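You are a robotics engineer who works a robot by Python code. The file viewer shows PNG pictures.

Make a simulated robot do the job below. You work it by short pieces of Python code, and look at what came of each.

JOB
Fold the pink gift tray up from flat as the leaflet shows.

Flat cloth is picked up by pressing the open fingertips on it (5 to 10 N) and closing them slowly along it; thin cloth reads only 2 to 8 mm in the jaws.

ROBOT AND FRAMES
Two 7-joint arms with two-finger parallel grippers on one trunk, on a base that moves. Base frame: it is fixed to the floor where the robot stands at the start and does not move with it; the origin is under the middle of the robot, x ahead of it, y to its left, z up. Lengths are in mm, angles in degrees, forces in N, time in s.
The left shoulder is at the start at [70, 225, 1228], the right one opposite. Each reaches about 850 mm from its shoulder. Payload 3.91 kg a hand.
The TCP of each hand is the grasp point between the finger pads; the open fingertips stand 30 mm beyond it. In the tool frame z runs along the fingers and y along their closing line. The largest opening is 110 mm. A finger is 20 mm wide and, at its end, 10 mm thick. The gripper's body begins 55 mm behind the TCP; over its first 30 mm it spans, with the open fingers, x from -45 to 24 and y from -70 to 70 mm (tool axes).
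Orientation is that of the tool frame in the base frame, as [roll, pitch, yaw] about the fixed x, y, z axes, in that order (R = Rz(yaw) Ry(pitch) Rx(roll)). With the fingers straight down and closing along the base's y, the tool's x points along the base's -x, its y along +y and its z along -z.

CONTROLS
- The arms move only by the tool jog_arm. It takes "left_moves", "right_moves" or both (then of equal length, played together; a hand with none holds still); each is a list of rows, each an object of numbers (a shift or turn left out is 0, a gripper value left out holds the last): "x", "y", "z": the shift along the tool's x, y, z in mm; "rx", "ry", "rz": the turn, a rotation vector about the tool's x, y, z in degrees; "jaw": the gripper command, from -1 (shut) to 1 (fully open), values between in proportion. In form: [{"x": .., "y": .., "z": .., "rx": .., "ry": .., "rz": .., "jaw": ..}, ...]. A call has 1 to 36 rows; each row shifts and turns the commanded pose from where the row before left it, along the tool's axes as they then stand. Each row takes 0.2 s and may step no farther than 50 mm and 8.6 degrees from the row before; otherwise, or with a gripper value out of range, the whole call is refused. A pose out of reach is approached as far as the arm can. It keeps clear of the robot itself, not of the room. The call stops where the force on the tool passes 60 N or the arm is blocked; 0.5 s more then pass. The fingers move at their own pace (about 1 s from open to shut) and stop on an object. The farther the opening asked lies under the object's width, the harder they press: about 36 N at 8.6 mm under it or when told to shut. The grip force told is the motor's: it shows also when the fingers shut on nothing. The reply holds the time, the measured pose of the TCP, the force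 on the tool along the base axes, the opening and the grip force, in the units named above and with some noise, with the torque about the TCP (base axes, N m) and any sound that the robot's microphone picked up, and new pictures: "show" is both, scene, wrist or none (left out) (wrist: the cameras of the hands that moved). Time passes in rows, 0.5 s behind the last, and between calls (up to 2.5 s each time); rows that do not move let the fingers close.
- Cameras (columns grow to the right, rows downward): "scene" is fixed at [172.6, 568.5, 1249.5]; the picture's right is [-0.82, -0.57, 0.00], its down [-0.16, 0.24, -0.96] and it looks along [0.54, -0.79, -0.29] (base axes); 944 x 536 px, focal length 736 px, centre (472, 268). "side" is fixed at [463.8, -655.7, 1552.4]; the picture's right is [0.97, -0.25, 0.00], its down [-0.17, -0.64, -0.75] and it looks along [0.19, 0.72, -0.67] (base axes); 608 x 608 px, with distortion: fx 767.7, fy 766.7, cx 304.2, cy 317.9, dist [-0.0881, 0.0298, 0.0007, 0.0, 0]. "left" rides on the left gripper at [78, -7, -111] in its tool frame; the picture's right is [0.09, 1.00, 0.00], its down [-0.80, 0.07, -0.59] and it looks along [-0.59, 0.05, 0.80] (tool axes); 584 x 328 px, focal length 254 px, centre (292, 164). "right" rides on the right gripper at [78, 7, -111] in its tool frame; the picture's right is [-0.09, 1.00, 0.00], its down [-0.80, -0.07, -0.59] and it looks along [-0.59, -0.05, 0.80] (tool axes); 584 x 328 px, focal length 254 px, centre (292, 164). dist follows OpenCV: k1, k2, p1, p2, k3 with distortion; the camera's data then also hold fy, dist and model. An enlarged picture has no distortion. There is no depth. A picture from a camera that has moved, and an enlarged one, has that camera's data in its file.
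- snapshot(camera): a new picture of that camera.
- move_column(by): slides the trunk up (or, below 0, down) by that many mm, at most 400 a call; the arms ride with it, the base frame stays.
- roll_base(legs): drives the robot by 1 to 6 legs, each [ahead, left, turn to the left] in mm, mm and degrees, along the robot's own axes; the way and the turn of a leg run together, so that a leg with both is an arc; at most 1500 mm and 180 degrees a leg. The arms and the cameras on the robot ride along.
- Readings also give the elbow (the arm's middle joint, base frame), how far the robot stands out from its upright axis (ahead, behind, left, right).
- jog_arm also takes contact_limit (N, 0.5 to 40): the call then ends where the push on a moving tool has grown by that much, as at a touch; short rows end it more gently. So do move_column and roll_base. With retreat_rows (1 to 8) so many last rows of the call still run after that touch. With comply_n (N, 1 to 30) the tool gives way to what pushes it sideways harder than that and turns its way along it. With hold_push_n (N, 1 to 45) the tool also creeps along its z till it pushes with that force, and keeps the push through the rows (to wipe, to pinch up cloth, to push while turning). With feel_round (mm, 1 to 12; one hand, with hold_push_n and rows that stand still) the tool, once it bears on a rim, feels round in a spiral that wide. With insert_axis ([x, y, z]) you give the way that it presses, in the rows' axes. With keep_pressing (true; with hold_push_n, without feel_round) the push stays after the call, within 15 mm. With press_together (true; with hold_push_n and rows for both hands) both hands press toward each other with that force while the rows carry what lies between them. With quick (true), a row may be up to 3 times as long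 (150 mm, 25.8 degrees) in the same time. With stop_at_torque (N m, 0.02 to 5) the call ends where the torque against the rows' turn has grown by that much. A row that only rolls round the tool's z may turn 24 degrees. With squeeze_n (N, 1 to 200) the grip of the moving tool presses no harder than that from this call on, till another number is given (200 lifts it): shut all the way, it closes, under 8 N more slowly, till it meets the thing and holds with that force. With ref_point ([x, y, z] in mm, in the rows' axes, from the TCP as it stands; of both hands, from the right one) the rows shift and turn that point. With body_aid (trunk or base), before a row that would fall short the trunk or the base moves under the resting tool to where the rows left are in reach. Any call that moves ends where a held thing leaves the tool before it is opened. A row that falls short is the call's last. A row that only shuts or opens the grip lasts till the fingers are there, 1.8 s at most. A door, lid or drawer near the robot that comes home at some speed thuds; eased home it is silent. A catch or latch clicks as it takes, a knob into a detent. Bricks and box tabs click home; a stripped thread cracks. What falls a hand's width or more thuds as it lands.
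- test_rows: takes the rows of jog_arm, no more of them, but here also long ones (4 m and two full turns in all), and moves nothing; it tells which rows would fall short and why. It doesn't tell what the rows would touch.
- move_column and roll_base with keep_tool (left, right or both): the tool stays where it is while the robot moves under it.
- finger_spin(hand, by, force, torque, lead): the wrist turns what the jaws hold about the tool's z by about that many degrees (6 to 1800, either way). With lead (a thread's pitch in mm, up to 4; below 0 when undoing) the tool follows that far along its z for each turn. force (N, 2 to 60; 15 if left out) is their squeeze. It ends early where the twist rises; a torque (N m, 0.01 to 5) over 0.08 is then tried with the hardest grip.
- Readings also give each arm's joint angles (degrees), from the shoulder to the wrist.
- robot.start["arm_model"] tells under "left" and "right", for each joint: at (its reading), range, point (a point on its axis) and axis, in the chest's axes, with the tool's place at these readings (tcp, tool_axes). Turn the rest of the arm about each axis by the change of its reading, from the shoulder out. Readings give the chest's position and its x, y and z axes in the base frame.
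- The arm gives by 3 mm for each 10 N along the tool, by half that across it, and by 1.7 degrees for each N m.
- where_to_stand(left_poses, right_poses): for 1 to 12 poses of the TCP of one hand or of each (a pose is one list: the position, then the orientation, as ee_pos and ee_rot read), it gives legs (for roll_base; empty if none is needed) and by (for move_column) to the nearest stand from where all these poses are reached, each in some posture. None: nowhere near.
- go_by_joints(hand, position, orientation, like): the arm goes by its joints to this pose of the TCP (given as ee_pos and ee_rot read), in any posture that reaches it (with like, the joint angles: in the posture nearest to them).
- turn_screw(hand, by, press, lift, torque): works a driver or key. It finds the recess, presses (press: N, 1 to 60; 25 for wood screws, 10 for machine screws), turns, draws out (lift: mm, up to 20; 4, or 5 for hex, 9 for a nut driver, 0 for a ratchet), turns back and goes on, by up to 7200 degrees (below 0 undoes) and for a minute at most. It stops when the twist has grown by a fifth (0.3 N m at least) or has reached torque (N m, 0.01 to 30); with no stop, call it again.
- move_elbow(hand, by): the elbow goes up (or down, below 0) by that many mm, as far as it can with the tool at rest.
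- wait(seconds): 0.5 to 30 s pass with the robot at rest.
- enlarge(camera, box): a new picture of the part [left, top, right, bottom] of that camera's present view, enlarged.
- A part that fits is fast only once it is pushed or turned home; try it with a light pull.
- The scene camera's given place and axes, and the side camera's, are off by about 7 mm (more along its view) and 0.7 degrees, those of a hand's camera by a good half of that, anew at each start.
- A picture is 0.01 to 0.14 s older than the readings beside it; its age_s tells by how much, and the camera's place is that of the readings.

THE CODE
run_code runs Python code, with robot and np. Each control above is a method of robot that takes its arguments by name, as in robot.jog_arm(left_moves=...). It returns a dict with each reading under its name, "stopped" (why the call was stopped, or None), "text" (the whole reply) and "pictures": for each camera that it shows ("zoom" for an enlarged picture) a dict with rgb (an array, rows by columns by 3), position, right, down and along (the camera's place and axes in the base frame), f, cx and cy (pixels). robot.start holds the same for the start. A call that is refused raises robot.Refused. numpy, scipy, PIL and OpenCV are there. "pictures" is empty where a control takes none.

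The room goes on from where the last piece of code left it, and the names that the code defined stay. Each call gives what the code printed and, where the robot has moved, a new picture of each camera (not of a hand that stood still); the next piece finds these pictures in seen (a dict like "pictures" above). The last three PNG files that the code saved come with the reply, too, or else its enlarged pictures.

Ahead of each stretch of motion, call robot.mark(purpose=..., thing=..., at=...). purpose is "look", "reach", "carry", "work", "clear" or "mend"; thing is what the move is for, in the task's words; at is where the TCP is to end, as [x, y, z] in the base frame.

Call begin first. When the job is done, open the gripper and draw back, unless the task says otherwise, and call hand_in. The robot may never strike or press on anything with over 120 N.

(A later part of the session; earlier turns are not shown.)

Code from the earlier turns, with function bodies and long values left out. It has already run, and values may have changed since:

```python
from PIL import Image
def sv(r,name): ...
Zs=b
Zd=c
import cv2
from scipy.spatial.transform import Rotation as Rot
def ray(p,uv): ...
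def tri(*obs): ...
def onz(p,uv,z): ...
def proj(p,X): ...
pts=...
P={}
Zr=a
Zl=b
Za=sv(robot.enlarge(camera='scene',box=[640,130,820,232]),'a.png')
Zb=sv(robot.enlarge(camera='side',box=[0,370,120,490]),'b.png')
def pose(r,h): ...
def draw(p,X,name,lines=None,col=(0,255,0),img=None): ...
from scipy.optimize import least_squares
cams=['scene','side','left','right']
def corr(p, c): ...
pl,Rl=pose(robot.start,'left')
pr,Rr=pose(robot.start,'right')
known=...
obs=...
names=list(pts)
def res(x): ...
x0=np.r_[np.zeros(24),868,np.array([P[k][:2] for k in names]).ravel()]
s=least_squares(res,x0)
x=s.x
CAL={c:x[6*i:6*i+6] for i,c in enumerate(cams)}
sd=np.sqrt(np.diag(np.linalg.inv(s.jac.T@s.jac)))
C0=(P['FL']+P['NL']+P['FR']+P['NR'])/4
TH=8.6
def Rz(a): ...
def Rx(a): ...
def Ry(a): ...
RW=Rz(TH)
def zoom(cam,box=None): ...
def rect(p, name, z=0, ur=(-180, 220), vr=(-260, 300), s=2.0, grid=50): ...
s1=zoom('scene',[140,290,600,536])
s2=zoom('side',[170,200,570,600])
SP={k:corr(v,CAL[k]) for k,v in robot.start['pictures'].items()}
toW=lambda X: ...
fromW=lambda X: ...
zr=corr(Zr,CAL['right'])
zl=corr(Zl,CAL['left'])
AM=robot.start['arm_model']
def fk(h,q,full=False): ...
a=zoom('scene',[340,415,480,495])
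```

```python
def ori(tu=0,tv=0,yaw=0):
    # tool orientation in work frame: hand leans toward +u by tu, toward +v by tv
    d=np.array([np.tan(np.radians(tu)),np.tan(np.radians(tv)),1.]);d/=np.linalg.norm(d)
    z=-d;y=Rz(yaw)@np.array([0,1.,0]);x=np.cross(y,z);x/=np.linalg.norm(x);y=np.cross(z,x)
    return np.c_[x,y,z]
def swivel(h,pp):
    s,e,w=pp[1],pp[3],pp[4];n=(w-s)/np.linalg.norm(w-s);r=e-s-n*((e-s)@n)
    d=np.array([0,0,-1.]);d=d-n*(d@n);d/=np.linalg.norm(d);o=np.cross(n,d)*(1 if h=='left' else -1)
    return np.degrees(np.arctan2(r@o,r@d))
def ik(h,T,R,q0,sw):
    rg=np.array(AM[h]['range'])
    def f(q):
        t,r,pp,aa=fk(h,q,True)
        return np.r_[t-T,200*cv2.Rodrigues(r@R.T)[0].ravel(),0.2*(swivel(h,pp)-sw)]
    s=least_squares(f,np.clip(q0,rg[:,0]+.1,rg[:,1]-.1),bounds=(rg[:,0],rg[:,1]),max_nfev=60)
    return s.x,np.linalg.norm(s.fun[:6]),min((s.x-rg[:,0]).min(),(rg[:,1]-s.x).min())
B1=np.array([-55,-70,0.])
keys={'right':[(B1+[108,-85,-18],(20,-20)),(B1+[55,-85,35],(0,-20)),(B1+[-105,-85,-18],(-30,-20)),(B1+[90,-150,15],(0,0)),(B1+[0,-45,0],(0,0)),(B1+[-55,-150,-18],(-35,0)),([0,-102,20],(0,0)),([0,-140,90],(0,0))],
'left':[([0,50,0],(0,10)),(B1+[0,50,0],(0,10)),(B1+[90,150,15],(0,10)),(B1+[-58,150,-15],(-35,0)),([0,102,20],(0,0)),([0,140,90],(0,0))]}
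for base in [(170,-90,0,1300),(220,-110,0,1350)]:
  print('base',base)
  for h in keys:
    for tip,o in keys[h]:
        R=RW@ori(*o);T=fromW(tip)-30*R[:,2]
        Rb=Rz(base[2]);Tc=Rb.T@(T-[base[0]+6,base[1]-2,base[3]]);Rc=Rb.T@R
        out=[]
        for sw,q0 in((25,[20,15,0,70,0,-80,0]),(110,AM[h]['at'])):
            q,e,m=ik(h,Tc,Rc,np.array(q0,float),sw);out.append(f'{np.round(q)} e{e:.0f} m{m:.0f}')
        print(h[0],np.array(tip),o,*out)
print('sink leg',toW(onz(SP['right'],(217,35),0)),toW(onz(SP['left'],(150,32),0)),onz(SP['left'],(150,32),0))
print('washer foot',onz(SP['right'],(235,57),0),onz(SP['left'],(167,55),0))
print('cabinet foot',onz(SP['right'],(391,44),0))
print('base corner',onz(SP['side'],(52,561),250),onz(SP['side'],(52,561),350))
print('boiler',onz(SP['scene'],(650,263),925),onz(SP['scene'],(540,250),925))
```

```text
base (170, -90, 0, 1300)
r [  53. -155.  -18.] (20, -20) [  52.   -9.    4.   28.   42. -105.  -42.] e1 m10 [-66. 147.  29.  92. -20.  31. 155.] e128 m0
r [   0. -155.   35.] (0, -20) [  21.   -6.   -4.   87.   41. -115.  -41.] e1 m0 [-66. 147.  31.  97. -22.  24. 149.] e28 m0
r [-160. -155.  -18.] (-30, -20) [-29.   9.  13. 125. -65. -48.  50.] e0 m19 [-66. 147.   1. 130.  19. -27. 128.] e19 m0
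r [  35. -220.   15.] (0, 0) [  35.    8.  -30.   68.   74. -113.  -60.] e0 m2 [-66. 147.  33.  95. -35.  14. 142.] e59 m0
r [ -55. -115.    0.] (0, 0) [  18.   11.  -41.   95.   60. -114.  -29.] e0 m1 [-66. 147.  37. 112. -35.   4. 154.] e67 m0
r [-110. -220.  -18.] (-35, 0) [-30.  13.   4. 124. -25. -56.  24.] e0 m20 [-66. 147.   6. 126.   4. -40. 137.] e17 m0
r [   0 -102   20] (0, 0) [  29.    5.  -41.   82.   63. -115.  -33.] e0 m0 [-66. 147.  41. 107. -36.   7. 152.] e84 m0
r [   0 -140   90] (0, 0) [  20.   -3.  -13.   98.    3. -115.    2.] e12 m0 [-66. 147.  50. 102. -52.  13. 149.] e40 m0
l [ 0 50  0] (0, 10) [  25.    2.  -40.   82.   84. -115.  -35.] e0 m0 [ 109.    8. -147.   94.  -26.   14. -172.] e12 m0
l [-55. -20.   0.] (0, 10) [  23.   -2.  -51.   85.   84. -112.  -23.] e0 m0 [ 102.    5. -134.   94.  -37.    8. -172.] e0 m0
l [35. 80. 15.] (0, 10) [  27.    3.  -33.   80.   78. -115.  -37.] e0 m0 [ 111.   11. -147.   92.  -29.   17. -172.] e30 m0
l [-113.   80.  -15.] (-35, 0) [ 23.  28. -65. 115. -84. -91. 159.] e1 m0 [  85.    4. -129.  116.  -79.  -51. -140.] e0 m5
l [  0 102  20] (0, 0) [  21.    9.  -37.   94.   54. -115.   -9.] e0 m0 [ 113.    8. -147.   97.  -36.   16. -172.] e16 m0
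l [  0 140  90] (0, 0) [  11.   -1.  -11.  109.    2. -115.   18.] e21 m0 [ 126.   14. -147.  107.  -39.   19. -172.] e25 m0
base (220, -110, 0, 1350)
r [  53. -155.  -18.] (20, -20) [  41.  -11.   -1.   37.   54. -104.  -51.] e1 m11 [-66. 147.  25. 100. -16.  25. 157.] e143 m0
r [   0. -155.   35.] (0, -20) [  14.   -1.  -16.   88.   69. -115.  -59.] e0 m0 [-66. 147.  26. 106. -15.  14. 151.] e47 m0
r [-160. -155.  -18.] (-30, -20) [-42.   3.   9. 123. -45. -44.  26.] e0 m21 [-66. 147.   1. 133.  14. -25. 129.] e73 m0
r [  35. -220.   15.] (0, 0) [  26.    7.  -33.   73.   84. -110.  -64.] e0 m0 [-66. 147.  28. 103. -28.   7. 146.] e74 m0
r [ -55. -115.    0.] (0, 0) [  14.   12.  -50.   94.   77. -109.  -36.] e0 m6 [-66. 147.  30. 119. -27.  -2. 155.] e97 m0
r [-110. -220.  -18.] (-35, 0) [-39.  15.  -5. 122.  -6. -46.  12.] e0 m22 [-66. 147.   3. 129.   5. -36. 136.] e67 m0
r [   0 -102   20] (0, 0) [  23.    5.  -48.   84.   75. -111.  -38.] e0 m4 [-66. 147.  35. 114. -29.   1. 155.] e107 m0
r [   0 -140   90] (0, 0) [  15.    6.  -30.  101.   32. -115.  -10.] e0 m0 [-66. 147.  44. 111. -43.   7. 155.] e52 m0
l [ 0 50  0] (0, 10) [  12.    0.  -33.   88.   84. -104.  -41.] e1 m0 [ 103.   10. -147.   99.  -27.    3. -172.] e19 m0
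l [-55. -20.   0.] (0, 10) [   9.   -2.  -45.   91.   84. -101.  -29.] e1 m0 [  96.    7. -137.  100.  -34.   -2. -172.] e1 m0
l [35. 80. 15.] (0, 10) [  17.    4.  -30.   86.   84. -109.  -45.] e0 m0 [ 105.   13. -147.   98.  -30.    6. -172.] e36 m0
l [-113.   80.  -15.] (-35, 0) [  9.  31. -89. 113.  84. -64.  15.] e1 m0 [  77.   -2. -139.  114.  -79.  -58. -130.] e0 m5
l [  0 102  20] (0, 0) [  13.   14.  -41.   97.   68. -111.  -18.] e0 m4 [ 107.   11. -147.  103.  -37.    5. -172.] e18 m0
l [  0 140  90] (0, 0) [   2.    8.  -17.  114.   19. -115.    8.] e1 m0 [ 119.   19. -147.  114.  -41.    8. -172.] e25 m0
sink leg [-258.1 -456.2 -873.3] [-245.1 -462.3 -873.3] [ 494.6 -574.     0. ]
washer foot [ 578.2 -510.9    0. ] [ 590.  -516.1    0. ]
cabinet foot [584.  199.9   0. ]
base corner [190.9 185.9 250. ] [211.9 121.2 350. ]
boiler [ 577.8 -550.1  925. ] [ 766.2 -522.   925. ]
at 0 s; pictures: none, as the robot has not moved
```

```python
for base in [(200,-100,5,1430),(240,-100,5,1430)]:
  print('base',base)
  for h in keys:
    for tip,o in keys[h]:
        R=RW@ori(*o);T=fromW(tip)-30*R[:,2]
        Rb=Rz(base[2]);Tc=Rb.T@(T-[base[0]+6,base[1]-2,base[3]]);Rc=Rb.T@R
        out=[]
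        for sw in (15,45):
            q,e,m=ik(h,Tc,Rc,np.array([5,15,0,70,0,-70,0.]),sw);out.append(f'{np.round(q)} e{e:.0f} m{m:.0f}')
        print(h[0],np.array(tip),o,*out)
def p6(tip,o):
    R=RW@ori(*o);T=fromW(tip)-30*R[:,2];return [float(v) for v in np.r_[T,Rot.from_matrix(R).as_euler('xyz',degrees=True)]]
print(robot.where_to_stand(left_poses=[p6(*k) for k in keys['left']],right_poses=[p6(*k) for k in keys['right']])['text'])
a=zoom('side',[0,450,160,608]);Image.fromarray(a['rgb']).save('a.png')
```

```text
base (200, -100, 5, 1430)
r [  53. -155.  -18.] (20, -20) [ 50.   3.  15.   8. -25. -80.  14.] e0 m6 [ 50.   3.  15.   8. -25. -79.  14.] e0 m6
r [   0. -155.   35.] (0, -20) [ 20. -12.   7.  69.  83. -96. -90.] e1 m1 [ 20. -11.   7.  69.  84. -97. -90.] e2 m0
r [-160. -155.  -18.] (-30, -20) [-36. -10.  20. 106. -44. -39.   7.] e0 m13 [-39.  13.   4. 107. -32. -31.  26.] e0 m27
r [  35. -220.   15.] (0, 0) [ 23.  12.  -3.  62. -69. -77.  63.] e0 m15 [ 34.  25. -33.  59. -76. -52.  88.] e0 m8
r [ -55. -115.    0.] (0, 0) [  9.   9. -14.  80. -76. -79.  85.] e0 m8 [ 24.  24. -43.  79. -79. -56. 110.] e0 m5
r [-110. -220.  -18.] (-35, 0) [-36.   1.   6. 106. -10. -35.   2.] e0 m24 [-35.  21.  -8. 106.  -2. -34.  21.] e0 m31
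r [   0 -102   20] (0, 0) [ 21.   7. -17.  69. -79. -78.  89.] e0 m5 [ 35.  19. -46.  68. -81. -53. 110.] e0 m3
r [   0 -140   90] (0, 0) [  13.    7.  -27.   89.   56. -104.  -33.] e0 m11 [  22.   12.  -40.   82.   84. -113.  -51.] e0 m0
l [ 0 50  0] (0, 10) [ 20.   4. -24.  67. -64. -67.  89.] e0 m20 [ 35.  15. -52.  66. -68. -44. 113.] e0 m16
l [-55. -20.   0.] (0, 10) [ 18.   1. -36.  71. -60. -68.  98.] e0 m24 [ 35.  10. -62.  70. -66. -46. 125.] e0 m18
l [35. 80. 15.] (0, 10) [ 25.   5. -19.  63. -69. -67.  88.] e0 m15 [ 38.  16. -48.  62. -71. -43. 110.] e0 m13
l [-113.   80.  -15.] (-35, 0) [ -0.  24. -74.  96.  53. -53.  31.] e0 m31 [ 18.  29. -96.  97.  47. -64.  55.] e0 m37
l [  0 102  20] (0, 0) [ 22.   5. -22.  69. -80. -78. 102.] e0 m4 [ 36.  16. -51.  68. -81. -53. 123.] e0 m3
l [  0 140  90] (0, 0) [  12.    6.  -33.   92.   54. -105.  -18.] e0 m10 [  22.   11.  -47.   85.   84. -114.  -37.] e0 m0
base (240, -100, 5, 1430)
r [  53. -155.  -18.] (20, -20) [ 48.   7.  -0.   8. -64. -67.  52.] e0 m6 [ 48.   7.  -0.   8. -64. -67.  52.] e0 m6
r [   0. -155.   35.] (0, -20) [  11.   -8.   -1.   80.   84. -102.  -86.] e1 m0 [  11.   -7.   -1.   80.   84. -103.  -85.] e2 m0
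r [-160. -155.  -18.] (-30, -20) [-38. -23.  30. 108. -49. -41.  -4.] e0 m0 [-45.  -0.  12. 110. -37. -31.  14.] e0 m21
r [  35. -220.   15.] (0, 0) [ 17.  12.  -1.  71. -79. -78.  73.] e0 m5 [ 27.  28. -31.  70. -80. -53.  94.] e0 m4
r [ -55. -115.    0.] (0, 0) [  3.  10. -14.  87. -80. -79.  90.] e0 m4 [ 19.  27. -43.  87. -81. -57. 114.] e0 m3
r [-110. -220.  -18.] (-35, 0) [-42.  -4.   8. 109. -11. -32.  -3.] e0 m19 [-43.  16.  -5. 109.  -1. -31.  14.] e0 m23
r [   0 -102   20] (0, 0) [  2.  -1. -24.  88.  38. -90. -18.] e0 m22 [  2.  -1. -24.  88.  40. -91. -20.] e1 m22
r [   0 -140   90] (0, 0) [   6.   10.  -28.   99.   50. -105.  -25.] e0 m10 [  17.   18.  -45.   92.   84. -115.  -44.] e0 m0
l [ 0 50  0] (0, 10) [ 13.   6. -25.  76. -68. -68.  94.] e0 m16 [ 29.  19. -52.  76. -69. -47. 118.] e0 m15
l [-55. -20.   0.] (0, 10) [ 12.   4. -38.  80. -62. -69. 102.] e0 m22 [ 31.  13. -64.  78. -67. -48. 130.] e0 m17
l [35. 80. 15.] (0, 10) [ 18.   6. -19.  72. -75. -68.  95.] e0 m9 [ 32.  20. -47.  73. -73. -45. 115.] e0 m11
l [-113.   80.  -15.] (-35, 0) [  4.  27. -87.  98.  61. -56.  35.] e0 m23 [  23.   28. -109.   98.   57.  -67.   56.] e0 m27
l [  0 102  20] (0, 0) [  2.  -1. -29.  88.  40. -90.  -7.] e0 m22 [  2.  -1. -30.  88.  43. -91.  -9.] e1 m22
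l [  0 140  90] (0, 0) [   5.   10.  -34.  101.   49. -105.  -11.] e0 m10 [  18.   17.  -52.   95.   84. -115.  -31.] e0 m0
legs: [[225.0, 0.0, 0.0]]
by: 0.0
at 0 s; pictures: scene, side, a.png
```

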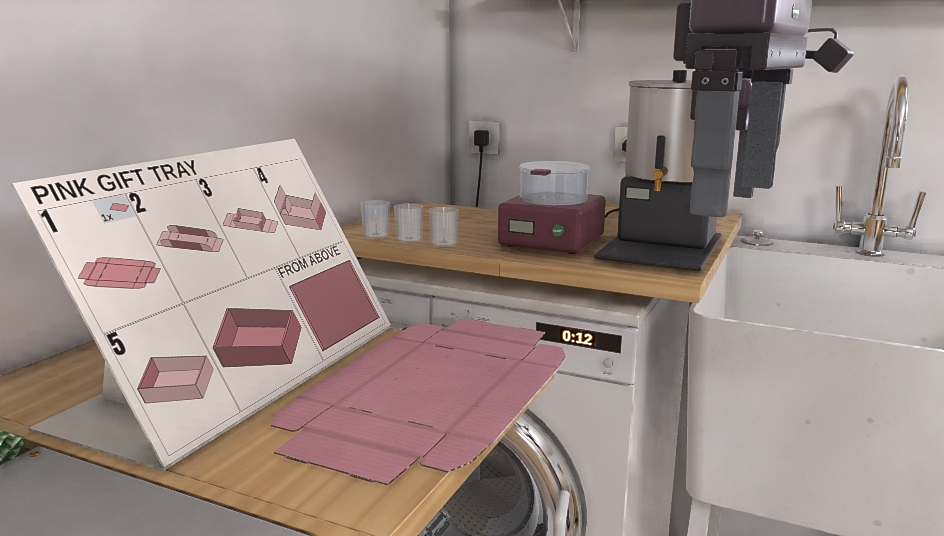

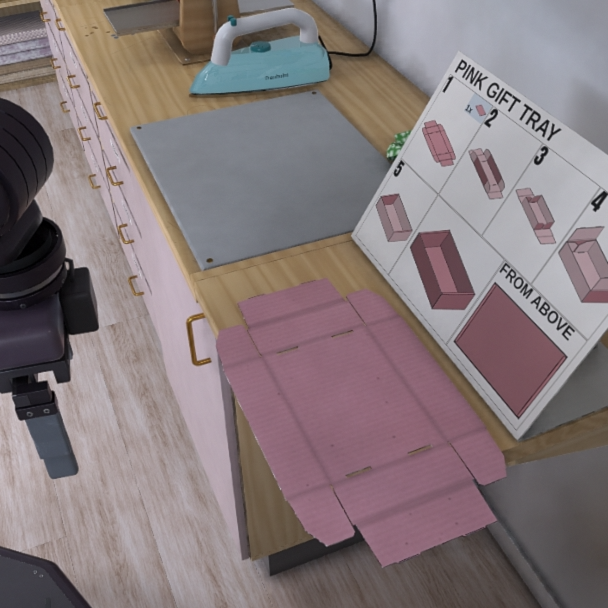

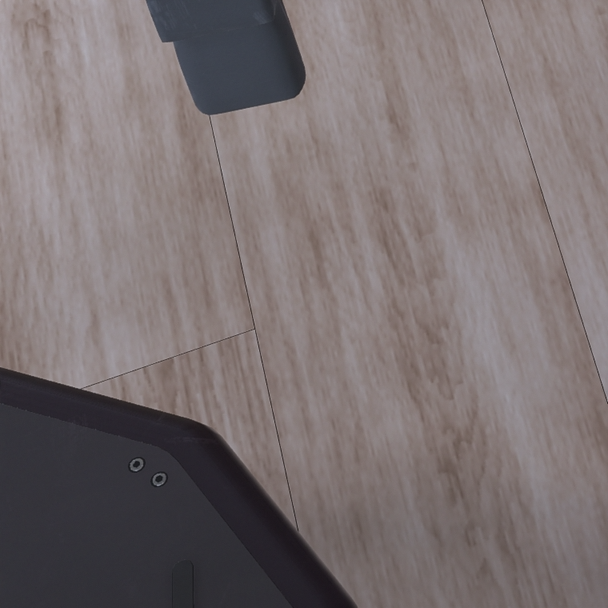

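```python
Z={}
for h in('left','right'):
    T,Rt,pp,aa=fk(h,np.zeros(7),True);U,_,Vt=np.linalg.svd(Rt);Z[h]=(T,U@Vt,pp,aa,np.array(AM[h]['range']))
def fkv(h,Q):
    T0,R0,pp,aa,rg=Z[h];n=len(Q);R=np.tile(np.eye(3),(n,1,1));t=np.zeros((n,3));PP=[];AA=[]
    for i in range(7):
        a=aa[i];p=pp[i];PP.append(R@p+t);AA.append(R@a)
        K=np.array([[0,-a[2],a[1]],[a[2],0,-a[0]],[-a[1],a[0],0]]);th=np.radians(Q[:,i])[:,None,None]
        Ri=np.eye(3)+np.sin(th)*K+(1-np.cos(th))*(K@K)
        t=np.einsum('nij,nj->ni',R,p-Ri@p)+t;R=R@Ri
    return R@T0+t,R@R0,np.stack(PP,1),np.stack(AA,1)
def ikv(h,T,R,Q,it=60,cen=0.0):
    rg=Z[h][4];Q=Q.copy()
    for k in range(it):
        t,r,PP,AA=fkv(h,Q)
        e=np.c_[T-t,200*Rot.from_matrix(R@r.transpose(0,2,1)).as_rotvec()]
        J=np.concatenate([np.cross(AA,t[:,None]-PP),200*AA],2).transpose(0,2,1)
        Ji=J.transpose(0,2,1)@np.linalg.inv(J@J.transpose(0,2,1)+25*np.eye(6))
        dq=np.einsum('nij,nj->ni',Ji,e)
        if cen and k<it-8:
            g=np.exp(-(Q-rg[:,0])/12)-np.exp(-(rg[:,1]-Q)/12)
            dq+=cen*(g-np.einsum('nij,nj->ni',Ji@J,g))
        dq*=np.minimum(1,.4/(np.abs(dq).max(1,keepdims=True)+1e-9))
        Q=np.clip(Q+np.degrees(dq),rg[:,0],rg[:,1])
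    t,r,PP,AA=fkv(h,Q);e=np.c_[T-t,200*Rot.from_matrix(R@r.transpose(0,2,1)).as_rotvec()]
    return Q,np.linalg.norm(e,axis=1),np.minimum((Q-rg[:,0]).min(1),(rg[:,1]-Q).min(1)),PP
rng=np.random.default_rng(0)
def chestpose(tip,o,base):
    R=RW@ori(*o);T=fromW(tip)-30*R[:,2];Rb=Rz(base[2]);return Rb.T@(T-[base[0]+6,base[1]-2,base[3]]),Rb.T@R
import time;t0=time.time()
for zc in (1050,1150,1230,1330):
  base=(190,-100,5,zc);print(base)
  for h in keys:
    rg=Z[h][4]
    for tip,o in keys[h]:
        T,R=chestpose(tip,o,base)
        Q,e,m,PP=ikv(h,T,R,rng.uniform(rg[:,0],rg[:,1],(80,7)),70,.3)
        out=[]
        for nm,sel in(('A',Q[:,2]<-20),('B',Q[:,2]>=-20)):
            ok=np.where(sel&(e<1))[0]
            if len(ok): i=ok[np.argmax(m[ok])];out.append(f'{np.round(Q[i]).astype(int)} m{m[i]:.0f} sw{swivel(h,PP[i]):.0f}')
            else: out.append('none')
        print(h[0],np.array(tip).astype(int),o,*out)
print(time.time()-t0)
```

```text
(190, -100, 5, 1050)
r [  53 -155  -18] (20, -20) [ 120   17 -142   64  -70   71  128] m5 sw139 none
r [   0 -155   35] (0, -20) [ 133   47 -123  101  -67   41  144] m17 sw111 [-41 136  47 103 -59  44 147] m11 sw118
r [-160 -155  -18] (-30, -20) none none
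r [  35 -220   15] (0, 0) [ 134   33 -134   91  -74   36  136] m10 sw126 none
r [ -55 -115    0] (0, 0) [ 135   33 -122  115  -70   32  163] m9 sw123 [-46 147  59 114 -71  31 163] m0 sw122
r [-110 -220  -18] (-35, 0) none none
r [   0 -102   20] (0, 0) [ 135   24 -125  100  -70   37  157] m14 sw128 none
r [   0 -140   90] (0, 0) [ 146   24 -132   97  -72   48  147] m12 sw135 none
l [ 0 50  0] (0, 10) [ 144   11 -140  105  -29   42 -169] m3 sw150 none
l [-55 -20   0] (0, 10) [ 141    7 -127  107  -35   38 -160] m12 sw145 none
l [35 80 15] (0, 10) [ 123   25 -113   93  -70   33  164] m8 sw117 none
l [-113   80  -15] (-35, 0) [ 145    7 -110  143  -65    1 -135] m1 sw144 none
l [  0 102  20] (0, 0) [ 131   21 -117  100  -73   35  168] m4 sw125 none
l [  0 140  90] (0, 0) [ 145   22 -125   99  -73   47  161] m11 sw134 none
(190, -100, 5, 1150)
r [  53 -155  -18] (20, -20) [ 106   20 -134   61  -68   58  129] m13 sw130 none
r [   0 -155   35] (0, -20) [ 116   51 -118  103  -63   27  142] m21 sw107 [-51 135  42 105 -48  33 148] m12 sw121
r [-160 -155  -18] (-30, -20) none none
r [  35 -220   15] (0, 0) [ 119   37 -128   93  -70   22  138] m14 sw119 [-56 146  44  94 -63  26 141] m1 sw126
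r [ -55 -115    0] (0, 0) [ 117   35 -119  114  -69   15  163] m9 sw115 [-59 147  55 115 -64  17 164] m0 sw120
r [-110 -220  -18] (-35, 0) none none
r [   0 -102   20] (0, 0) [ 119   27 -121  101  -68   22  158] m14 sw120 none
r [   0 -140   90] (0, 0) [ 132   30 -127  102  -70   32  153] m14 sw125 none
l [ 0 50  0] (0, 10) [ 102   26 -103   99  -71   12  168] m4 sw103 none
l [-55 -20   0] (0, 10) [ 128    4 -130  107  -34   25 -162] m10 sw141 none
l [35 80 15] (0, 10) [ 108   27 -109   94  -68   18  162] m10 sw109 none
l [-113   80  -15] (-35, 0) [ 127   -6 -122  138  -67  -20 -128] m6 sw139 none
l [  0 102  20] (0, 0) [ 114   23 -114  100  -72   19  169] m3 sw115 none
l [  0 140  90] (0, 0) [ 129   27 -120  104  -72   30  166] m6 sw122 none
(190, -100, 5, 1230)
r [  53 -155  -18] (20, -20) [  94   19 -131   53  -65   53  126] m16 sw128 [  93   -4  145   42   84   39 -119] m0 sw-144
r [   0 -155   35] (0, -20) [ 101   51 -113  100  -60   18  137] m24 sw105 [-59 139  36 103 -37  27 149] m7 sw128
r [-160 -155  -18] (-30, -20) [  86   93 -132  144  -17  -31   99] m0 sw111 [-41  41  14 142 -56 -37  83] m2 sw63
r [  35 -220   15] (0, 0) [ 106   38 -123   89  -67   13  136] m17 sw116 none
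r [ -55 -115    0] (0, 0) [ 102   35 -117  110  -68    3  159] m13 sw110 none
r [-110 -220  -18] (-35, 0) [-10  85 -29 140 -24 -49 101] m4 sw103 [-34   6  17 139 -49 -62  42] m5 sw25
r [   0 -102   20] (0, 0) [ 105   27 -119   98  -67   11  155] m17 sw115 none
r [   0 -140   90] (0, 0) [ 119   32 -124  102  -68   20  153] m16 sw119 none
l [ 0 50  0] (0, 10) [  89   25 -102   94  -68    2  163] m9 sw98 none
l [-55 -20   0] (0, 10) [ 117    1 -134  102  -32   16 -165] m7 sw139 none
l [35 80 15] (0, 10) [  95   27 -107   90  -66    8  158] m14 sw104 [  20   -8  -18   97   20 -115    5] m0 sw-1
l [-113   80  -15] (-35, 0) [ 13  33 -58 131 -40 -96 106] m13 sw40 none
l [  0 102  20] (0, 0) [ 101   23 -112   97  -71    8  166] m6 sw109 none
l [  0 140  90] (0, 0) [ 115   29 -117  104  -71   18  166] m6 sw116 none
(190, -100, 5, 1330)
r [  53 -155  -18] (20, -20) [  79   10 -134   34  -59   56  123] m13 sw133 [  50    2   30   21  -70 -101   56] m14 sw-25
r [   0 -155   35] (0, -20) [  84   48 -109   91  -54   11  130] m30 sw105 [  12  -10    7   95   24 -111  -31] m4 sw-14
r [-160 -155  -18] (-30, -20) [-33  64 -21 127 -14 -30  72] m17 sw96 [-42  20   8 126 -43 -39  46] m18 sw49
r [  35 -220   15] (0, 0) [  88   37 -117   80  -62    3  131] m22 sw111 [  15    0    2   88   -2 -103   -4] m12 sw-0
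r [ -55 -115    0] (0, 0) [  83   34 -113   99  -64  -10  151] m20 sw104 [  -1    0  -14  105    0 -103   10] m12 sw-0
r [-110 -220  -18] (-35, 0) [  46   75 -107  124    8  -46   86] m20 sw119 [-39  16   2 124 -13 -48  22] m20 sw37
r [   0 -102   20] (0, 0) [  88   26 -115   88  -64   -1  148] m20 sw108 [  10   -2  -14   95    1 -105   10] m10 sw0
r [   0 -140   90] (0, 0) [ 102   32 -121   97  -65    7  150] m19 sw114 none
l [ 0 50  0] (0, 10) [ 74  23 -99  84 -64  -9 152] m20 sw92 [  8 -10 -19  91  18 -98   6] m13 sw-8
l [-55 -20   0] (0, 10) [  8  -9 -39  90  46 -97  -2] m14 sw-2 none
l [35 80 15] (0, 10) [  80   24 -104   81  -62   -1  149] m22 sw99 [  15   -9  -18   86   34 -101  -10] m14 sw-4
l [-113   80  -15] (-35, 0) [  39   34 -109  116   42  -82   67] m28 sw68 none
l [  0 102  20] (0, 0) [  84   22 -109   87  -69   -5  159] m13 sw102 [   9   -3  -19   95   -1 -105   24] m10 sw-0
l [  0 140  90] (0, 0) [  97   29 -114   98  -69    4  162] m10 sw109 none
3.2071762084960938
at 0 s; pictures: none, as the robot has not moved
```

```python
B1=np.array([-57,-75,0.])
keys={'right':[(B1+[-130,-90,130],(-25,-20)),(B1+[-105,-85,-28],(-25,-20)),(B1+[-55,-90,35],(0,-20)),(B1+[118,-85,-28],(24,-20)),(B1+[115,-90,20],(24,-20)),(B1+[55,-85,35],(0,-20)),(B1+[90,-150,15],(0,0)),(B1+[-90,-150,15],(0,0)),(B1+[0,-45,0],(0,0)),(B1+[-65,-150,-18],(-28,-20)),([0,-102,20],(0,0)),([0,-140,90],(0,0))],
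'left':[([0,48,100],(0,0,180)),([0,48,0],(0,0,180)),(B1+[0,48,0],(0,0,180)),(B1+[90,150,15],(0,10,180)),(B1+[-90,150,15],(0,10,180)),(B1+[-68,150,-15],(-28,20,180)),(B1+[0,102,20],(0,0,180)),([0,102,20],(0,0,180)),([0,140,90],(0,0,180))]}
for base in [(215,-110,5,1350),(215,-130,8.6,1350),(230,-110,5,1390)]:
  print(base)
  for h in keys:
    q=np.array([[85,30,-110,90,-65,0,150 if h=='right' else -30.]]);prev=None
    for tip,o in keys[h]:
        T,R=chestpose(tip,o,base)
        q,e,m,PP=ikv(h,T,R,q,40,.2)
        print(h[0],np.array(tip).astype(int),o,np.round(q[0]).astype(int),f'e{e[0]:.0f} m{m[0]:.0f} sw{swivel(h,PP[0]):.0f}',np.round(Rz(base[2])@PP[0,3]+[base[0],base[1],base[3]]))
        if prev is None and h=='right': qr0=q[0].copy()
        prev=1
base=(215,-110,5,1350)
Q=np.linspace(AM['right']['at'],qr0,9);t,r,PP,AA=fkv('right',Q)
for i in range(9): print(Rz(5)@t[i]+[221,-112,1350],r[i][:,2],Rz(5)@PP[i,3]+[221,-112,1350])
print(tri((SP['scene'],(659,176)),(SP['right'],(14,284))))
o,d=ray(SP['scene'],(680,70));print(o+d*(-660-o[1])/d[1])
```

```text
(215, -110, 5, 1350)
r [-187 -165  130] (-25, -20) [  70  105 -112  144  -29  -27  104] e93 m0 sw113 [ 268. -626. 1364.]
r [-162 -160  -28] (-25, -20) [  44   74 -111  124    2  -29   91] e0 m20 sw125 [ 389. -605. 1274.]
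r [-112 -165   35] (0, -20) [ 65  66 -96 117 -54  -6 130] e0 m27 sw98 [ 449. -582. 1291.]
r [  61 -160  -28] (24, -20) [  75    5 -144   28  -51   65  131] e0 m3 sw142 [ 586. -315. 1257.]
r [  58 -165   20] (24, -20) [  82   11 -135   39  -63   57  124] e0 m12 sw133 [ 596. -344. 1297.]
r [  -2 -160   35] (0, -20) [  80   50 -107   95  -52    7  130] e0 m32 sw103 [ 522. -526. 1308.]
r [  33 -225   15] (0, 0) [  84   39 -114   84  -62   -2  132] e0 m22 sw109 [ 557. -481. 1318.]
r [-147 -225   15] (0, 0) [  77   62 -113  121  -62  -22  141] e0 m22 sw104 [ 473. -570. 1308.]
r [ -57 -120    0] (0, 0) [  77   34 -110  101  -65  -15  151] e0 m19 sw101 [ 564. -458. 1289.]
r [-122 -225  -18] (-28, -20) [  50   81 -111  120   -2  -18   91] e0 m24 sw128 [ 371. -616. 1304.]
r [   0 -102   20] (0, 0) [  81   27 -109   90  -67   -8  149] e0 m17 sw102 [ 582. -423. 1302.]
r [   0 -140   90] (0, 0) [  96   33 -117  100  -66    2  152] e0 m18 sw110 [ 572. -455. 1372.]
l [  0  48 100] (0, 0, 180) [ 101   14 -120   96  -62    8   -5] e0 m22 sw117 [ 547.  202. 1396.]
l [ 0 48  0] (0, 0, 180) [  85   12 -119   84  -60   -2  -14] e0 m24 sw110 [ 551.  192. 1313.]
l [-57 -27   0] (0, 0, 180) [  82    1 -117   84  -62   -5   -3] e0 m22 sw106 [ 558.  134. 1301.]
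l [33 75 15] (0, 10, 180) [  83   25 -114   87  -54    0  -25] e0 m30 sw107 [ 527.  257. 1311.]
l [-147   75   15] (0, 10, 180) [  76   34 -114  119  -56  -24   -9] e0 m25 sw98 [ 497.  294. 1282.]
l [-125   75  -15] (-28, 20, 180) [  53   48 -119  122    6  -54  -74] e0 m22 sw97 [ 406.  346. 1214.]
l [-57  27  20] (0, 0, 180) [  83   13 -114   95  -66   -9   -5] e0 m18 sw103 [ 550.  194. 1307.]
l [  0 102  20] (0, 0, 180) [  87   23 -118   93  -61   -4  -17] e0 m23 sw110 [ 534.  245. 1328.]
l [  0 140  90] (0, 0, 180) [ 100   31 -121  104  -63    3  -15] e0 m21 sw114 [ 513.  281. 1387.]
(215, -130, 8.6, 1350)
r [-187 -165  130] (-25, -20) [  66  107 -113  144  -24  -31  103] e118 m0 sw118 [ 290. -641. 1372.]
r [-162 -160  -28] (-25, -20) [  41   74 -111  125    7  -32   91] e0 m19 sw128 [ 417. -613. 1270.]
r [-112 -165   35] (0, -20) [ 62  68 -94 119 -53  -8 132] e0 m25 sw98 [ 467. -593. 1290.]
r [  61 -160  -28] (24, -20) [  75    9 -136   32  -57   58  127] e0 m11 sw134 [ 601. -334. 1261.]
r [  58 -165   20] (24, -20) [  83   17 -129   45  -63   51  126] e0 m18 sw127 [ 610. -371. 1302.]
r [  -2 -160   35] (0, -20) [  79   53 -107   98  -52    5  133] e0 m32 sw103 [ 537. -539. 1308.]
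r [  33 -225   15] (0, 0) [  84   42 -113   87  -62   -3  135] e0 m22 sw108 [ 572. -494. 1317.]
r [-147 -225   15] (0, 0) [  75   64 -112  123  -62  -24  145] e0 m21 sw104 [ 495. -578. 1305.]
r [ -57 -120    0] (0, 0) [  76   36 -109  102  -66  -16  154] e0 m18 sw99 [ 581. -464. 1284.]
r [-122 -225  -18] (-28, -20) [  47   82 -111  122    2  -21   91] e0 m22 sw131 [ 397. -627. 1305.]
r [   0 -102   20] (0, 0) [  80   29 -108   91  -67   -9  152] e0 m17 sw101 [ 597. -430. 1299.]
r [   0 -140   90] (0, 0) [  96   36 -116  102  -67    0  155] e0 m17 sw109 [ 589. -463. 1369.]
l [  0  48 100] (0, 0, 180) [ 101   12 -120   94  -62    9   -9] e0 m22 sw117 [ 530.  194. 1396.]
l [ 0 48  0] (0, 0, 180) [  84   10 -119   82  -60   -1  -17] e0 m24 sw110 [ 534.  184. 1313.]
l [-57 -27   0] (0, 0, 180) [  82    0 -117   83  -63   -5   -6] e0 m21 sw106 [ 542.  130. 1301.]
l [33 75 15] (0, 10, 180) [  83   23 -114   84  -54    2  -29] e0 m30 sw107 [ 510.  244. 1310.]
l [-147   75   15] (0, 10, 180) [  77   34 -114  118  -56  -22  -13] e0 m26 sw99 [ 472.  291. 1285.]
l [-125   75  -15] (-28, 20, 180) [  53   50 -117  122    2  -51  -75] e0 m22 sw97 [ 373.  341. 1217.]
l [-57  27  20] (0, 0, 180) [  83   12 -114   94  -65   -8   -9] e0 m19 sw104 [ 532.  189. 1308.]
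l [  0 102  20] (0, 0, 180) [  87   21 -118   90  -61   -3  -21] e0 m23 sw110 [ 516.  235. 1328.]
l [  0 140  90] (0, 0, 180) [ 100   28 -121  101  -63    4  -19] e0 m21 sw114 [ 495.  269. 1388.]
(230, -110, 5, 1390)
r [-187 -165  130] (-25, -20) [  55   98 -113  144  -10  -31   92] e43 m0 sw126 [ 318. -628. 1398.]
r [-162 -160  -28] (-25, -20) [  36   69 -109  117    9  -28   87] e0 m27 sw131 [ 406. -595. 1287.]
r [-112 -165   35] (0, -20) [ 56  65 -94 113 -50 -10 125] e0 m31 sw99 [ 459. -579. 1309.]
r [  61 -160  -28] (24, -20) [  69    4 -146   24  -45   64  135] e0 m1 sw144 [ 591. -311. 1270.]
r [  58 -165   20] (24, -20) [  77   10 -133   36  -61   54  124] e0 m14 sw131 [ 605. -342. 1310.]
r [  -2 -160   35] (0, -20) [  73   49 -106   93  -49    3  128] e0 m35 sw103 [ 533. -525. 1323.]
r [  33 -225   15] (0, 0) [  77   39 -111   82  -60   -6  129] e0 m24 sw107 [ 566. -481. 1328.]
r [-147 -225   15] (0, 0) [  66   61 -110  117  -57  -27  136] e0 m27 sw105 [ 482. -568. 1321.]
r [ -57 -120    0] (0, 0) [  68   34 -107   97  -63  -21  147] e0 m21 sw97 [ 567. -459. 1291.]
r [-122 -225  -18] (-28, -20) [  42   76 -110  114    5  -18   88] e0 m30 sw134 [ 396. -608. 1320.]
r [   0 -102   20] (0, 0) [  72   27 -105   87  -66  -14  145] e0 m18 sw96 [ 586. -425. 1302.]
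r [   0 -140   90] (0, 0) [  88   34 -114   99  -66   -5  150] e0 m18 sw106 [ 586. -458. 1376.]
l [  0  48 100] (0, 0, 180) [  94   15 -119   95  -62    1   -7] e0 m22 sw113 [ 565.  206. 1401.]
l [ 0 48  0] (0, 0, 180) [  77   12 -117   81  -59   -8  -17] e0 m25 sw106 [ 559.  193. 1318.]
l [-57 -27   0] (0, 0, 180) [  74    2 -115   80  -62  -12   -7] e0 m22 sw100 [ 563.  136. 1300.]
l [33 75 15] (0, 10, 180) [  76   26 -112   84  -52   -5  -29] e0 m32 sw104 [ 534.  257. 1318.]
l [-147   75   15] (0, 10, 180) [  67   35 -112  115  -53  -30  -16] e0 m29 sw94 [ 495.  297. 1282.]
l [-125   75  -15] (-28, 20, 180) [  44   46 -118  116   17  -51  -83] e0 m28 sw95 [ 405.  337. 1225.]
l [-57  27  20] (0, 0, 180) [  72   14 -108   91  -68  -18  -11] e0 m16 sw94 [ 550.  201. 1294.]
l [  0 102  20] (0, 0, 180) [  79   24 -115   90  -61  -10  -21] e0 m23 sw105 [ 541.  249. 1328.]
l [  0 140  90] (0, 0, 180) [  92   32 -119  103  -62   -4  -17] e0 m22 sw110 [ 528.  286. 1391.]
[ 612.4 -307.5 1252.6] [ 0. -0. -1.] [ 403.3 -520.1 1562.2]
[ 627.6 -362.5 1220.1] [ 0.1  0.  -1. ] [ 371.7 -544.9 1550.1]
[ 628.5 -403.6 1181.4] [ 0.2  0.1 -1. ] [ 343.6 -567.5 1530.6]
[ 619.4 -425.5 1137.7] [ 0.2  0.1 -1. ] [ 320.7 -587.2 1505. ]
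[ 604.2 -426.8 1092.8] [ 0.3  0.2 -0.9] [ 304.2 -603.3 1475. ]
[ 584.7 -410.  1051. ] [ 0.4  0.2 -0.9] [ 294.9 -615.4 1443.1]
[ 560.8 -380.7 1015.7] [ 0.4  0.3 -0.9] [ 292.9 -623.7 1411.4]
[ 531.4 -346.3  988.5] [ 0.4  0.3 -0.9] [ 298.  -628.5 1382.3]
[ 495.3 -314.6  969.3] [ 0.4  0.3 -0.9] [ 309.3 -630.2 1357.8]
(array([ 601.1, -624.7, 1057.4]), [2.3, 2.3])
[ 589.8 -660.  1226.7]
at 0 s; pictures: none, as the robot has not moved
```

```python
def show(r,hs=('left','right')):
    print('stopped:',r['stopped'],'t',r.get('time_s'))
    for h in hs:
        p,R=pose(r,h);Rw=RW.T@R;d=-Rw[:,2]
        print(h,'tipW',toW(p+30*R[:,2]),'lean',np.degrees(np.arctan2(d[:2],d[2])),'yaw %.1f'%np.degrees(np.arctan2(-Rw[0,1],Rw[1,1])),'F',np.array(r[h+'_force'])@RW,'M',np.round(np.array(r[h+'_moment'])@RW,2).tolist(),'w',r[h+'_gripper_width'],r[h+'_grasp_force'],'q',r[h+'_joint angles'],'el',r[h+'_elbow'])
    std=set(robot.start.keys())
    for k in r:
        if k not in std: print(k,':',r[k])
L3=lambda v:[round(float(x),1) for x in v]
robot.mark(purpose='reach',thing='pink gift tray',at=L3(fromW([0,48,130])))
r=robot.move_column(by=150);show(r)
r=robot.roll_base(legs=[[231,-130,7]]);show(r);print(r['text']);LAST=r
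```

```text
stopped: None t 2.4
left tipW [-341.1  201.3  435.8] lean [ 0.1 -0. ] yaw -8.4 F [ 0.4  0.  -0.4] M [-0.01, 0.0, 0.0] w 110.2 0.2 q [140.6, 31.0, -90.5, 126.1, -83.6, 49.9, -172.0] el [241.5, 362.4, 1586.9]
right tipW [-306.1 -105.9  374. ] lean [ 0.1 -0.1] yaw -8.7 F [ 0.5 -0.2 -0.4] M [0.03, -0.01, 0.0] w 110.0 0.0 q [-16.9, 136.3, 37.8, 126.6, -68.8, 41.3, 157.3] el [153.9, -424.2, 1590.3]
stopped: None t 5.0
left tipW [-125.7   85.5  435.8] lean [ 0.2 -0.1] yaw -1.6 F [-0.3  0.3  0.4] M [0.01, 0.05, -0.01] w 110.2 0.1 q [140.5, 30.9, -90.5, 125.9, -83.6, 49.9, -172.1] el [433.4, 272.4, 1583.2]
right tipW [ -55.1 -214.   374.6] lean [ 0.2 -0.1] yaw -1.9 F [-0.8  0.6  0.4] M [0.01, -0.01, -0.01] w 110.0 0.1 q [-16.9, 136.3, 37.8, 126.5, -68.8, 41.3, 157.3] el [439.9, -519.9, 1587.6]
time_s: 5.0
left_ee_pos: [530.8, -14.5, 1339.1]
left_ee_rot: [179.9, -0.2, -173.0]
left_force: [-0.3, 0.3, 0.4]
left_moment: [0.0, 0.05, -0.01]
left_gripper_width: 110.2
left_grasp_force: 0.1
left_joint angles: [140.5, 30.9, -90.5, 125.9, -83.6, 49.9, -172.1]
left_elbow: [433.4, 272.4, 1583.2]
right_ee_pos: [645.4, -300.1, 1277.9]
right_ee_rot: [179.9, -0.2, -173.3]
right_force: [-0.9, 0.5, 0.4]
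right_moment: [0.01, -0.01, -0.01]
right_gripper_width: 110.0
right_grasp_force: 0.1
right_joint angles: [-16.9, 136.3, 37.8, 126.5, -68.8, 41.3, 157.3]
right_elbow: [439.9, -519.9, 1587.6]
trunk travel left (down, up): [-873.0, 67.0]
robot x, y, heading: [237.0, -117.7, 6.9]
stands out: [433.0, 265.0, 420.0, 503.0]
chest position: [245.1, -118.5, 1378.0]
chest axes: [[0.993, 0.1179, -0.0043], [-0.1179, 0.993, 0.0011], [0.0044, -0.0006, 1.0]]
at 5 s; pictures: scene, right, left, side
```

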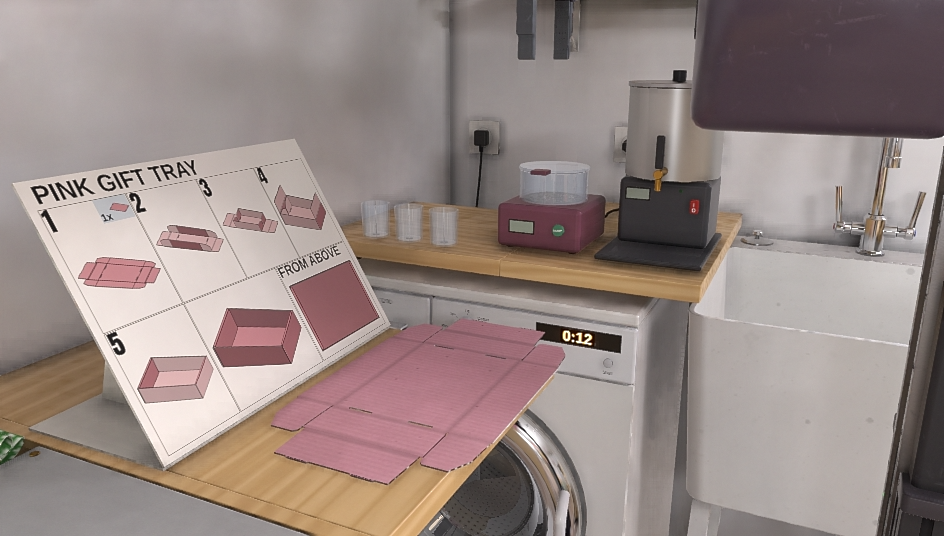

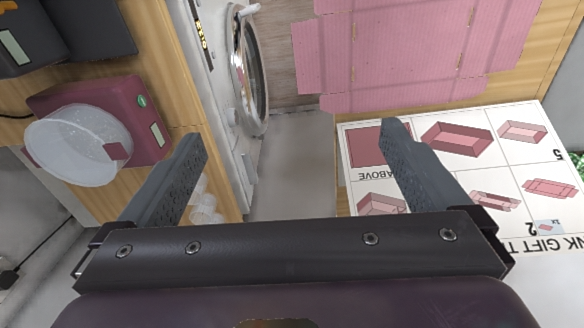

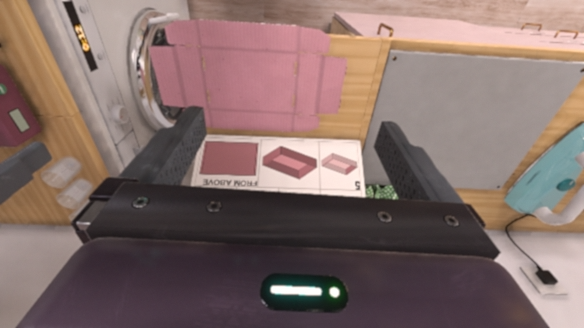

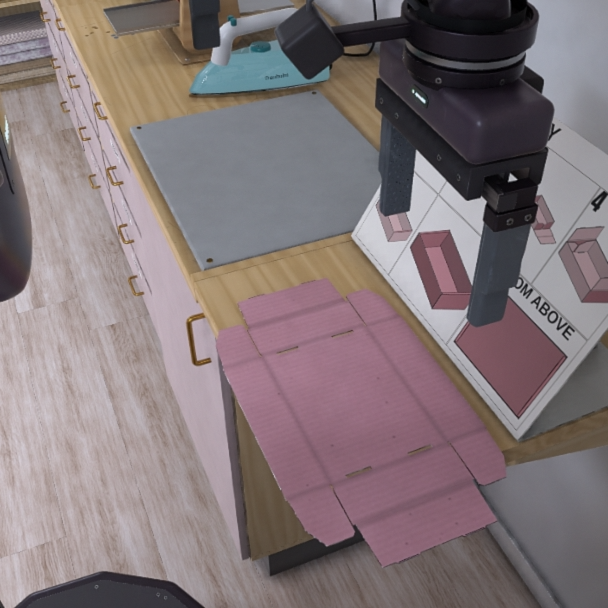

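```python
from scipy.spatial.transform import Slerp
HA=71.5;HB=104.5;HW=52;EB=103
def boxmodel(s):
    # s: dict u,v,yaw, wall angles N,F, ears NR.., ends R,L, strip Rs,Ls, inner Ri,Li ; returns name->polygon in W
    g=lambda k:s.get(k,0.);out={}
    out['floor']=np.array([[HA,HB,0],[-HA,HB,0],[-HA,-HB,0],[HA,-HB,0]])
    for n,sa in(('N',-1),('F',1)):
        t=np.radians(g(n));e=np.array([sa*np.cos(t),0,np.sin(t)]);nn=np.array([-sa*np.sin(t),0,np.cos(t)]);o=np.array([sa*HA,0,0]);b=np.array([0,1.,0])
        out[n]=np.array([o+EB*b,o+EB*b+HW*e,o-EB*b+HW*e,o-EB*b])
        for m,sb in(('R',-1),('L',1)):
            p=np.radians(g(n+m));d=sb*b*np.cos(p)+nn*np.sin(p);oo=o+sb*EB*b
            out[n+m]=np.array([oo+l*d+hh*e for l,hh in[(0,1.5),(63,1.5),(66.5,5.5),(66.5,34),(42,47.5),(0,50.5)]])
    for m,sb in(('R',-1),('L',1)):
        a=np.array([1.,0,0]);o=np.array([0,sb*HB,0]);t=0
        for k,l,w0,w1 in((m,52.5,72.3,72.3),(m+'s',4,69.5,69.5),(m+'i',51,69.5,66)):
            t+=np.radians(g(k));e=np.array([0,sb*np.cos(t),np.sin(t)]);o2=o+l*e
            out[k]=np.array([o+w0*a,o2+w1*a,o2-w1*a,o-w0*a]);o=o2
        for sa in(-1,1): out['slot'+m+str(sa)]=np.array([[sa*23.5,sb*99.3,0],[sa*52.5,sb*99.3,0],[sa*52.5,sb*102.5,0],[sa*23.5,sb*102.5,0]])
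    Rb=Rz(g('yaw'))
    return {k:v@Rb.T+[g('u'),g('v'),g('z')] for k,v in out.items()}
def overlay(p,s,name=None,r=None,k=1):
    im=np.ascontiguousarray(np.asarray(p['rgb']).astype('uint8'))
    if k!=1: im=cv2.resize(im,None,fx=k,fy=k,interpolation=cv2.INTER_CUBIC)
    ov=im.copy()
    def poly(X,c):
        if ((X-p['position'])@p['along']).min()<10: return
        U=(proj(p,X))*k-.5;cv2.polylines(ov,[np.round(U*16).astype(np.int32)],True,c,1,cv2.LINE_AA,4)
    if s is not None:
        for n,v in boxmodel(s).items(): poly(fromW(v),(0,255,0))
    if r is not None:
        for h in('left','right'):
            t,R=pose(r,h);w=r[h+'_gripper_width']/2
            for sg in(-1,1): poly(np.array([t+R@[x,sg*y,30] for x,y in[(-10,w),(10,w),(10,w+10),(-10,w+10)]]),(255,255,0))
    im=cv2.addWeighted(im,.4,ov,.6,0)
    if name: Image.fromarray(im).save(name)
    return im
def cur(h,r=None):
    p,R=pose(r or LAST,h);return toW(p+30*R[:,2]),RW.T@R
def densify(start,wps):
    # wps: (tip,R,width or None,step mm) ; returns list of (tip,R,width)
    out=[];p0,R0=start
    for p,R,w,st in wps:
        p=np.array(p,float);ang=np.degrees(Rot.from_matrix(R0.T@R).magnitude())
        n=max(1,int(np.ceil(np.linalg.norm(p-p0)/st-1e-6)),int(np.ceil(ang/8)))
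        sl=Slerp([0,1],Rot.from_matrix([R0,R]))
        for i in range(1,n+1): out.append((p0+(p-p0)*i/n,sl(i/n).as_matrix(),w))
        p0,R0=p,R
    return out
def torows(start,path):
    p0,R0=start;t0=p0-30*R0[:,2];rows=[]
    for p,R,w in path:
        t=p-30*R[:,2];d=R0.T@(t-t0);rv=np.degrees(Rot.from_matrix(R0.T@R).as_rotvec())
        row=dict(zip(['x','y','z','rx','ry','rz'],[round(float(v),3) for v in np.r_[d,rv]]))
        if w is not None: row['jaw']=round(float(np.clip(w/55-1,-1,1)),4)
        rows.append(row);t0,R0=t,R
    return rows
def mk(h,wps,start=None):
    st=start or cur(h);return torows(st,densify(st,wps))
def tcp(tip,R): return L3(fromW(np.array(tip)-30*R[:,2]))
S=dict(u=0,v=0,yaw=0)
for c,n in(('left','a.png'),('right','b.png')): overlay(corr(seen[c],CAL[c]),S,n,LAST,2)
overlay(zoom('side',[300,150,560,410]),S,'c.png',LAST)
rowsL=mk('left',[([0,48,60],ori(0,0,177),76,25),([0,48,12],ori(0,0,180),76,16)])
print(len(rowsL),rowsL[0]);print(robot.test_rows(left_moves=rowsL)['text'])
def chest(tip,R,r=None):
    r=r or LAST;Cc=np.array(r['chest axes']).T;Rb=RW@R;T=fromW(tip)-30*Rb[:,2]
    U,_,Vt=np.linalg.svd(Cc);Cc=U@Vt
    return Cc.T@(T-r['chest position']),Cc.T@Rb
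T,R=chest([-110,-215,140],ori(0,-12))
q,e,m,PP=ikv('right',T,R,np.array([[85,50,-110,100,-55,0,130.]]),60,.2);print(q,e,m);qR=q[0]
Q=np.linspace(LAST['right_joint angles'],qR,9);t,rr,PP,AA=fkv('right',Q);Cc=np.array(LAST['chest axes']).T
for i in range(9): print(Cc@t[i]+LAST['chest position'],rr[i][:,2],Cc@PP[i,4]+LAST['chest position'],Cc@PP[i,3]+LAST['chest position'])
```

```text
26 {'x': -5.57, 'y': -1.5, 'z': 16.319, 'rx': 0.014, 'ry': 0.007, 'rz': -7.765, 'jaw': 0.3818}
every row is in reach
[[  91.3   76.4 -109.4  130.7  -66.6   -3.9  139.8]] [0.] [13.3]
[ 641.8 -301.8 1278.4] [ 0.  0. -1.] [ 594.4 -288.3 1524.8] [ 441.2 -520.9 1588.9]
[ 654.6 -372.4 1272.9] [ 0.1  0.  -1. ] [ 596.5 -361.4 1520.6] [ 394.7 -557.8 1569.6]
[ 651.6 -420.9 1249.4] [ 0.1  0.1 -1. ] [ 590.4 -423.3 1499.7] [ 360.  -588.6 1535.2]
[ 643.3 -439.7 1211.3] [ 0.2  0.2 -1. ] [ 584.6 -464.2 1463.5] [ 341.4 -611.7 1491.6]
[ 635.3 -429.4 1167.4] [ 0.2  0.2 -1. ] [ 584.6 -479.5 1419.6] [ 340.8 -626.2 1446. ]
[ 627.7 -397.8 1126.4] [ 0.1  0.3 -0.9] [ 590.6 -470.1 1377.1] [ 356.9 -632.1 1406. ]
[ 617.9 -358.5 1092.4] [ 0.1  0.3 -0.9] [ 598.8 -442.5 1342.5] [ 386.2 -630.1 1378.1]
[ 605.  -326.5 1065.1] [ 0.   0.3 -1. ] [ 604.3 -406.2 1317.8] [ 422.7 -621.5 1366.5]
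[ 592.1 -315.4 1042.6] [-0.   0.2 -1. ] [ 604.6 -372.4 1301. ] [ 459.9 -608.  1373.2]
at 5 s; pictures: scene, side, a.png, b.png, c.png
```

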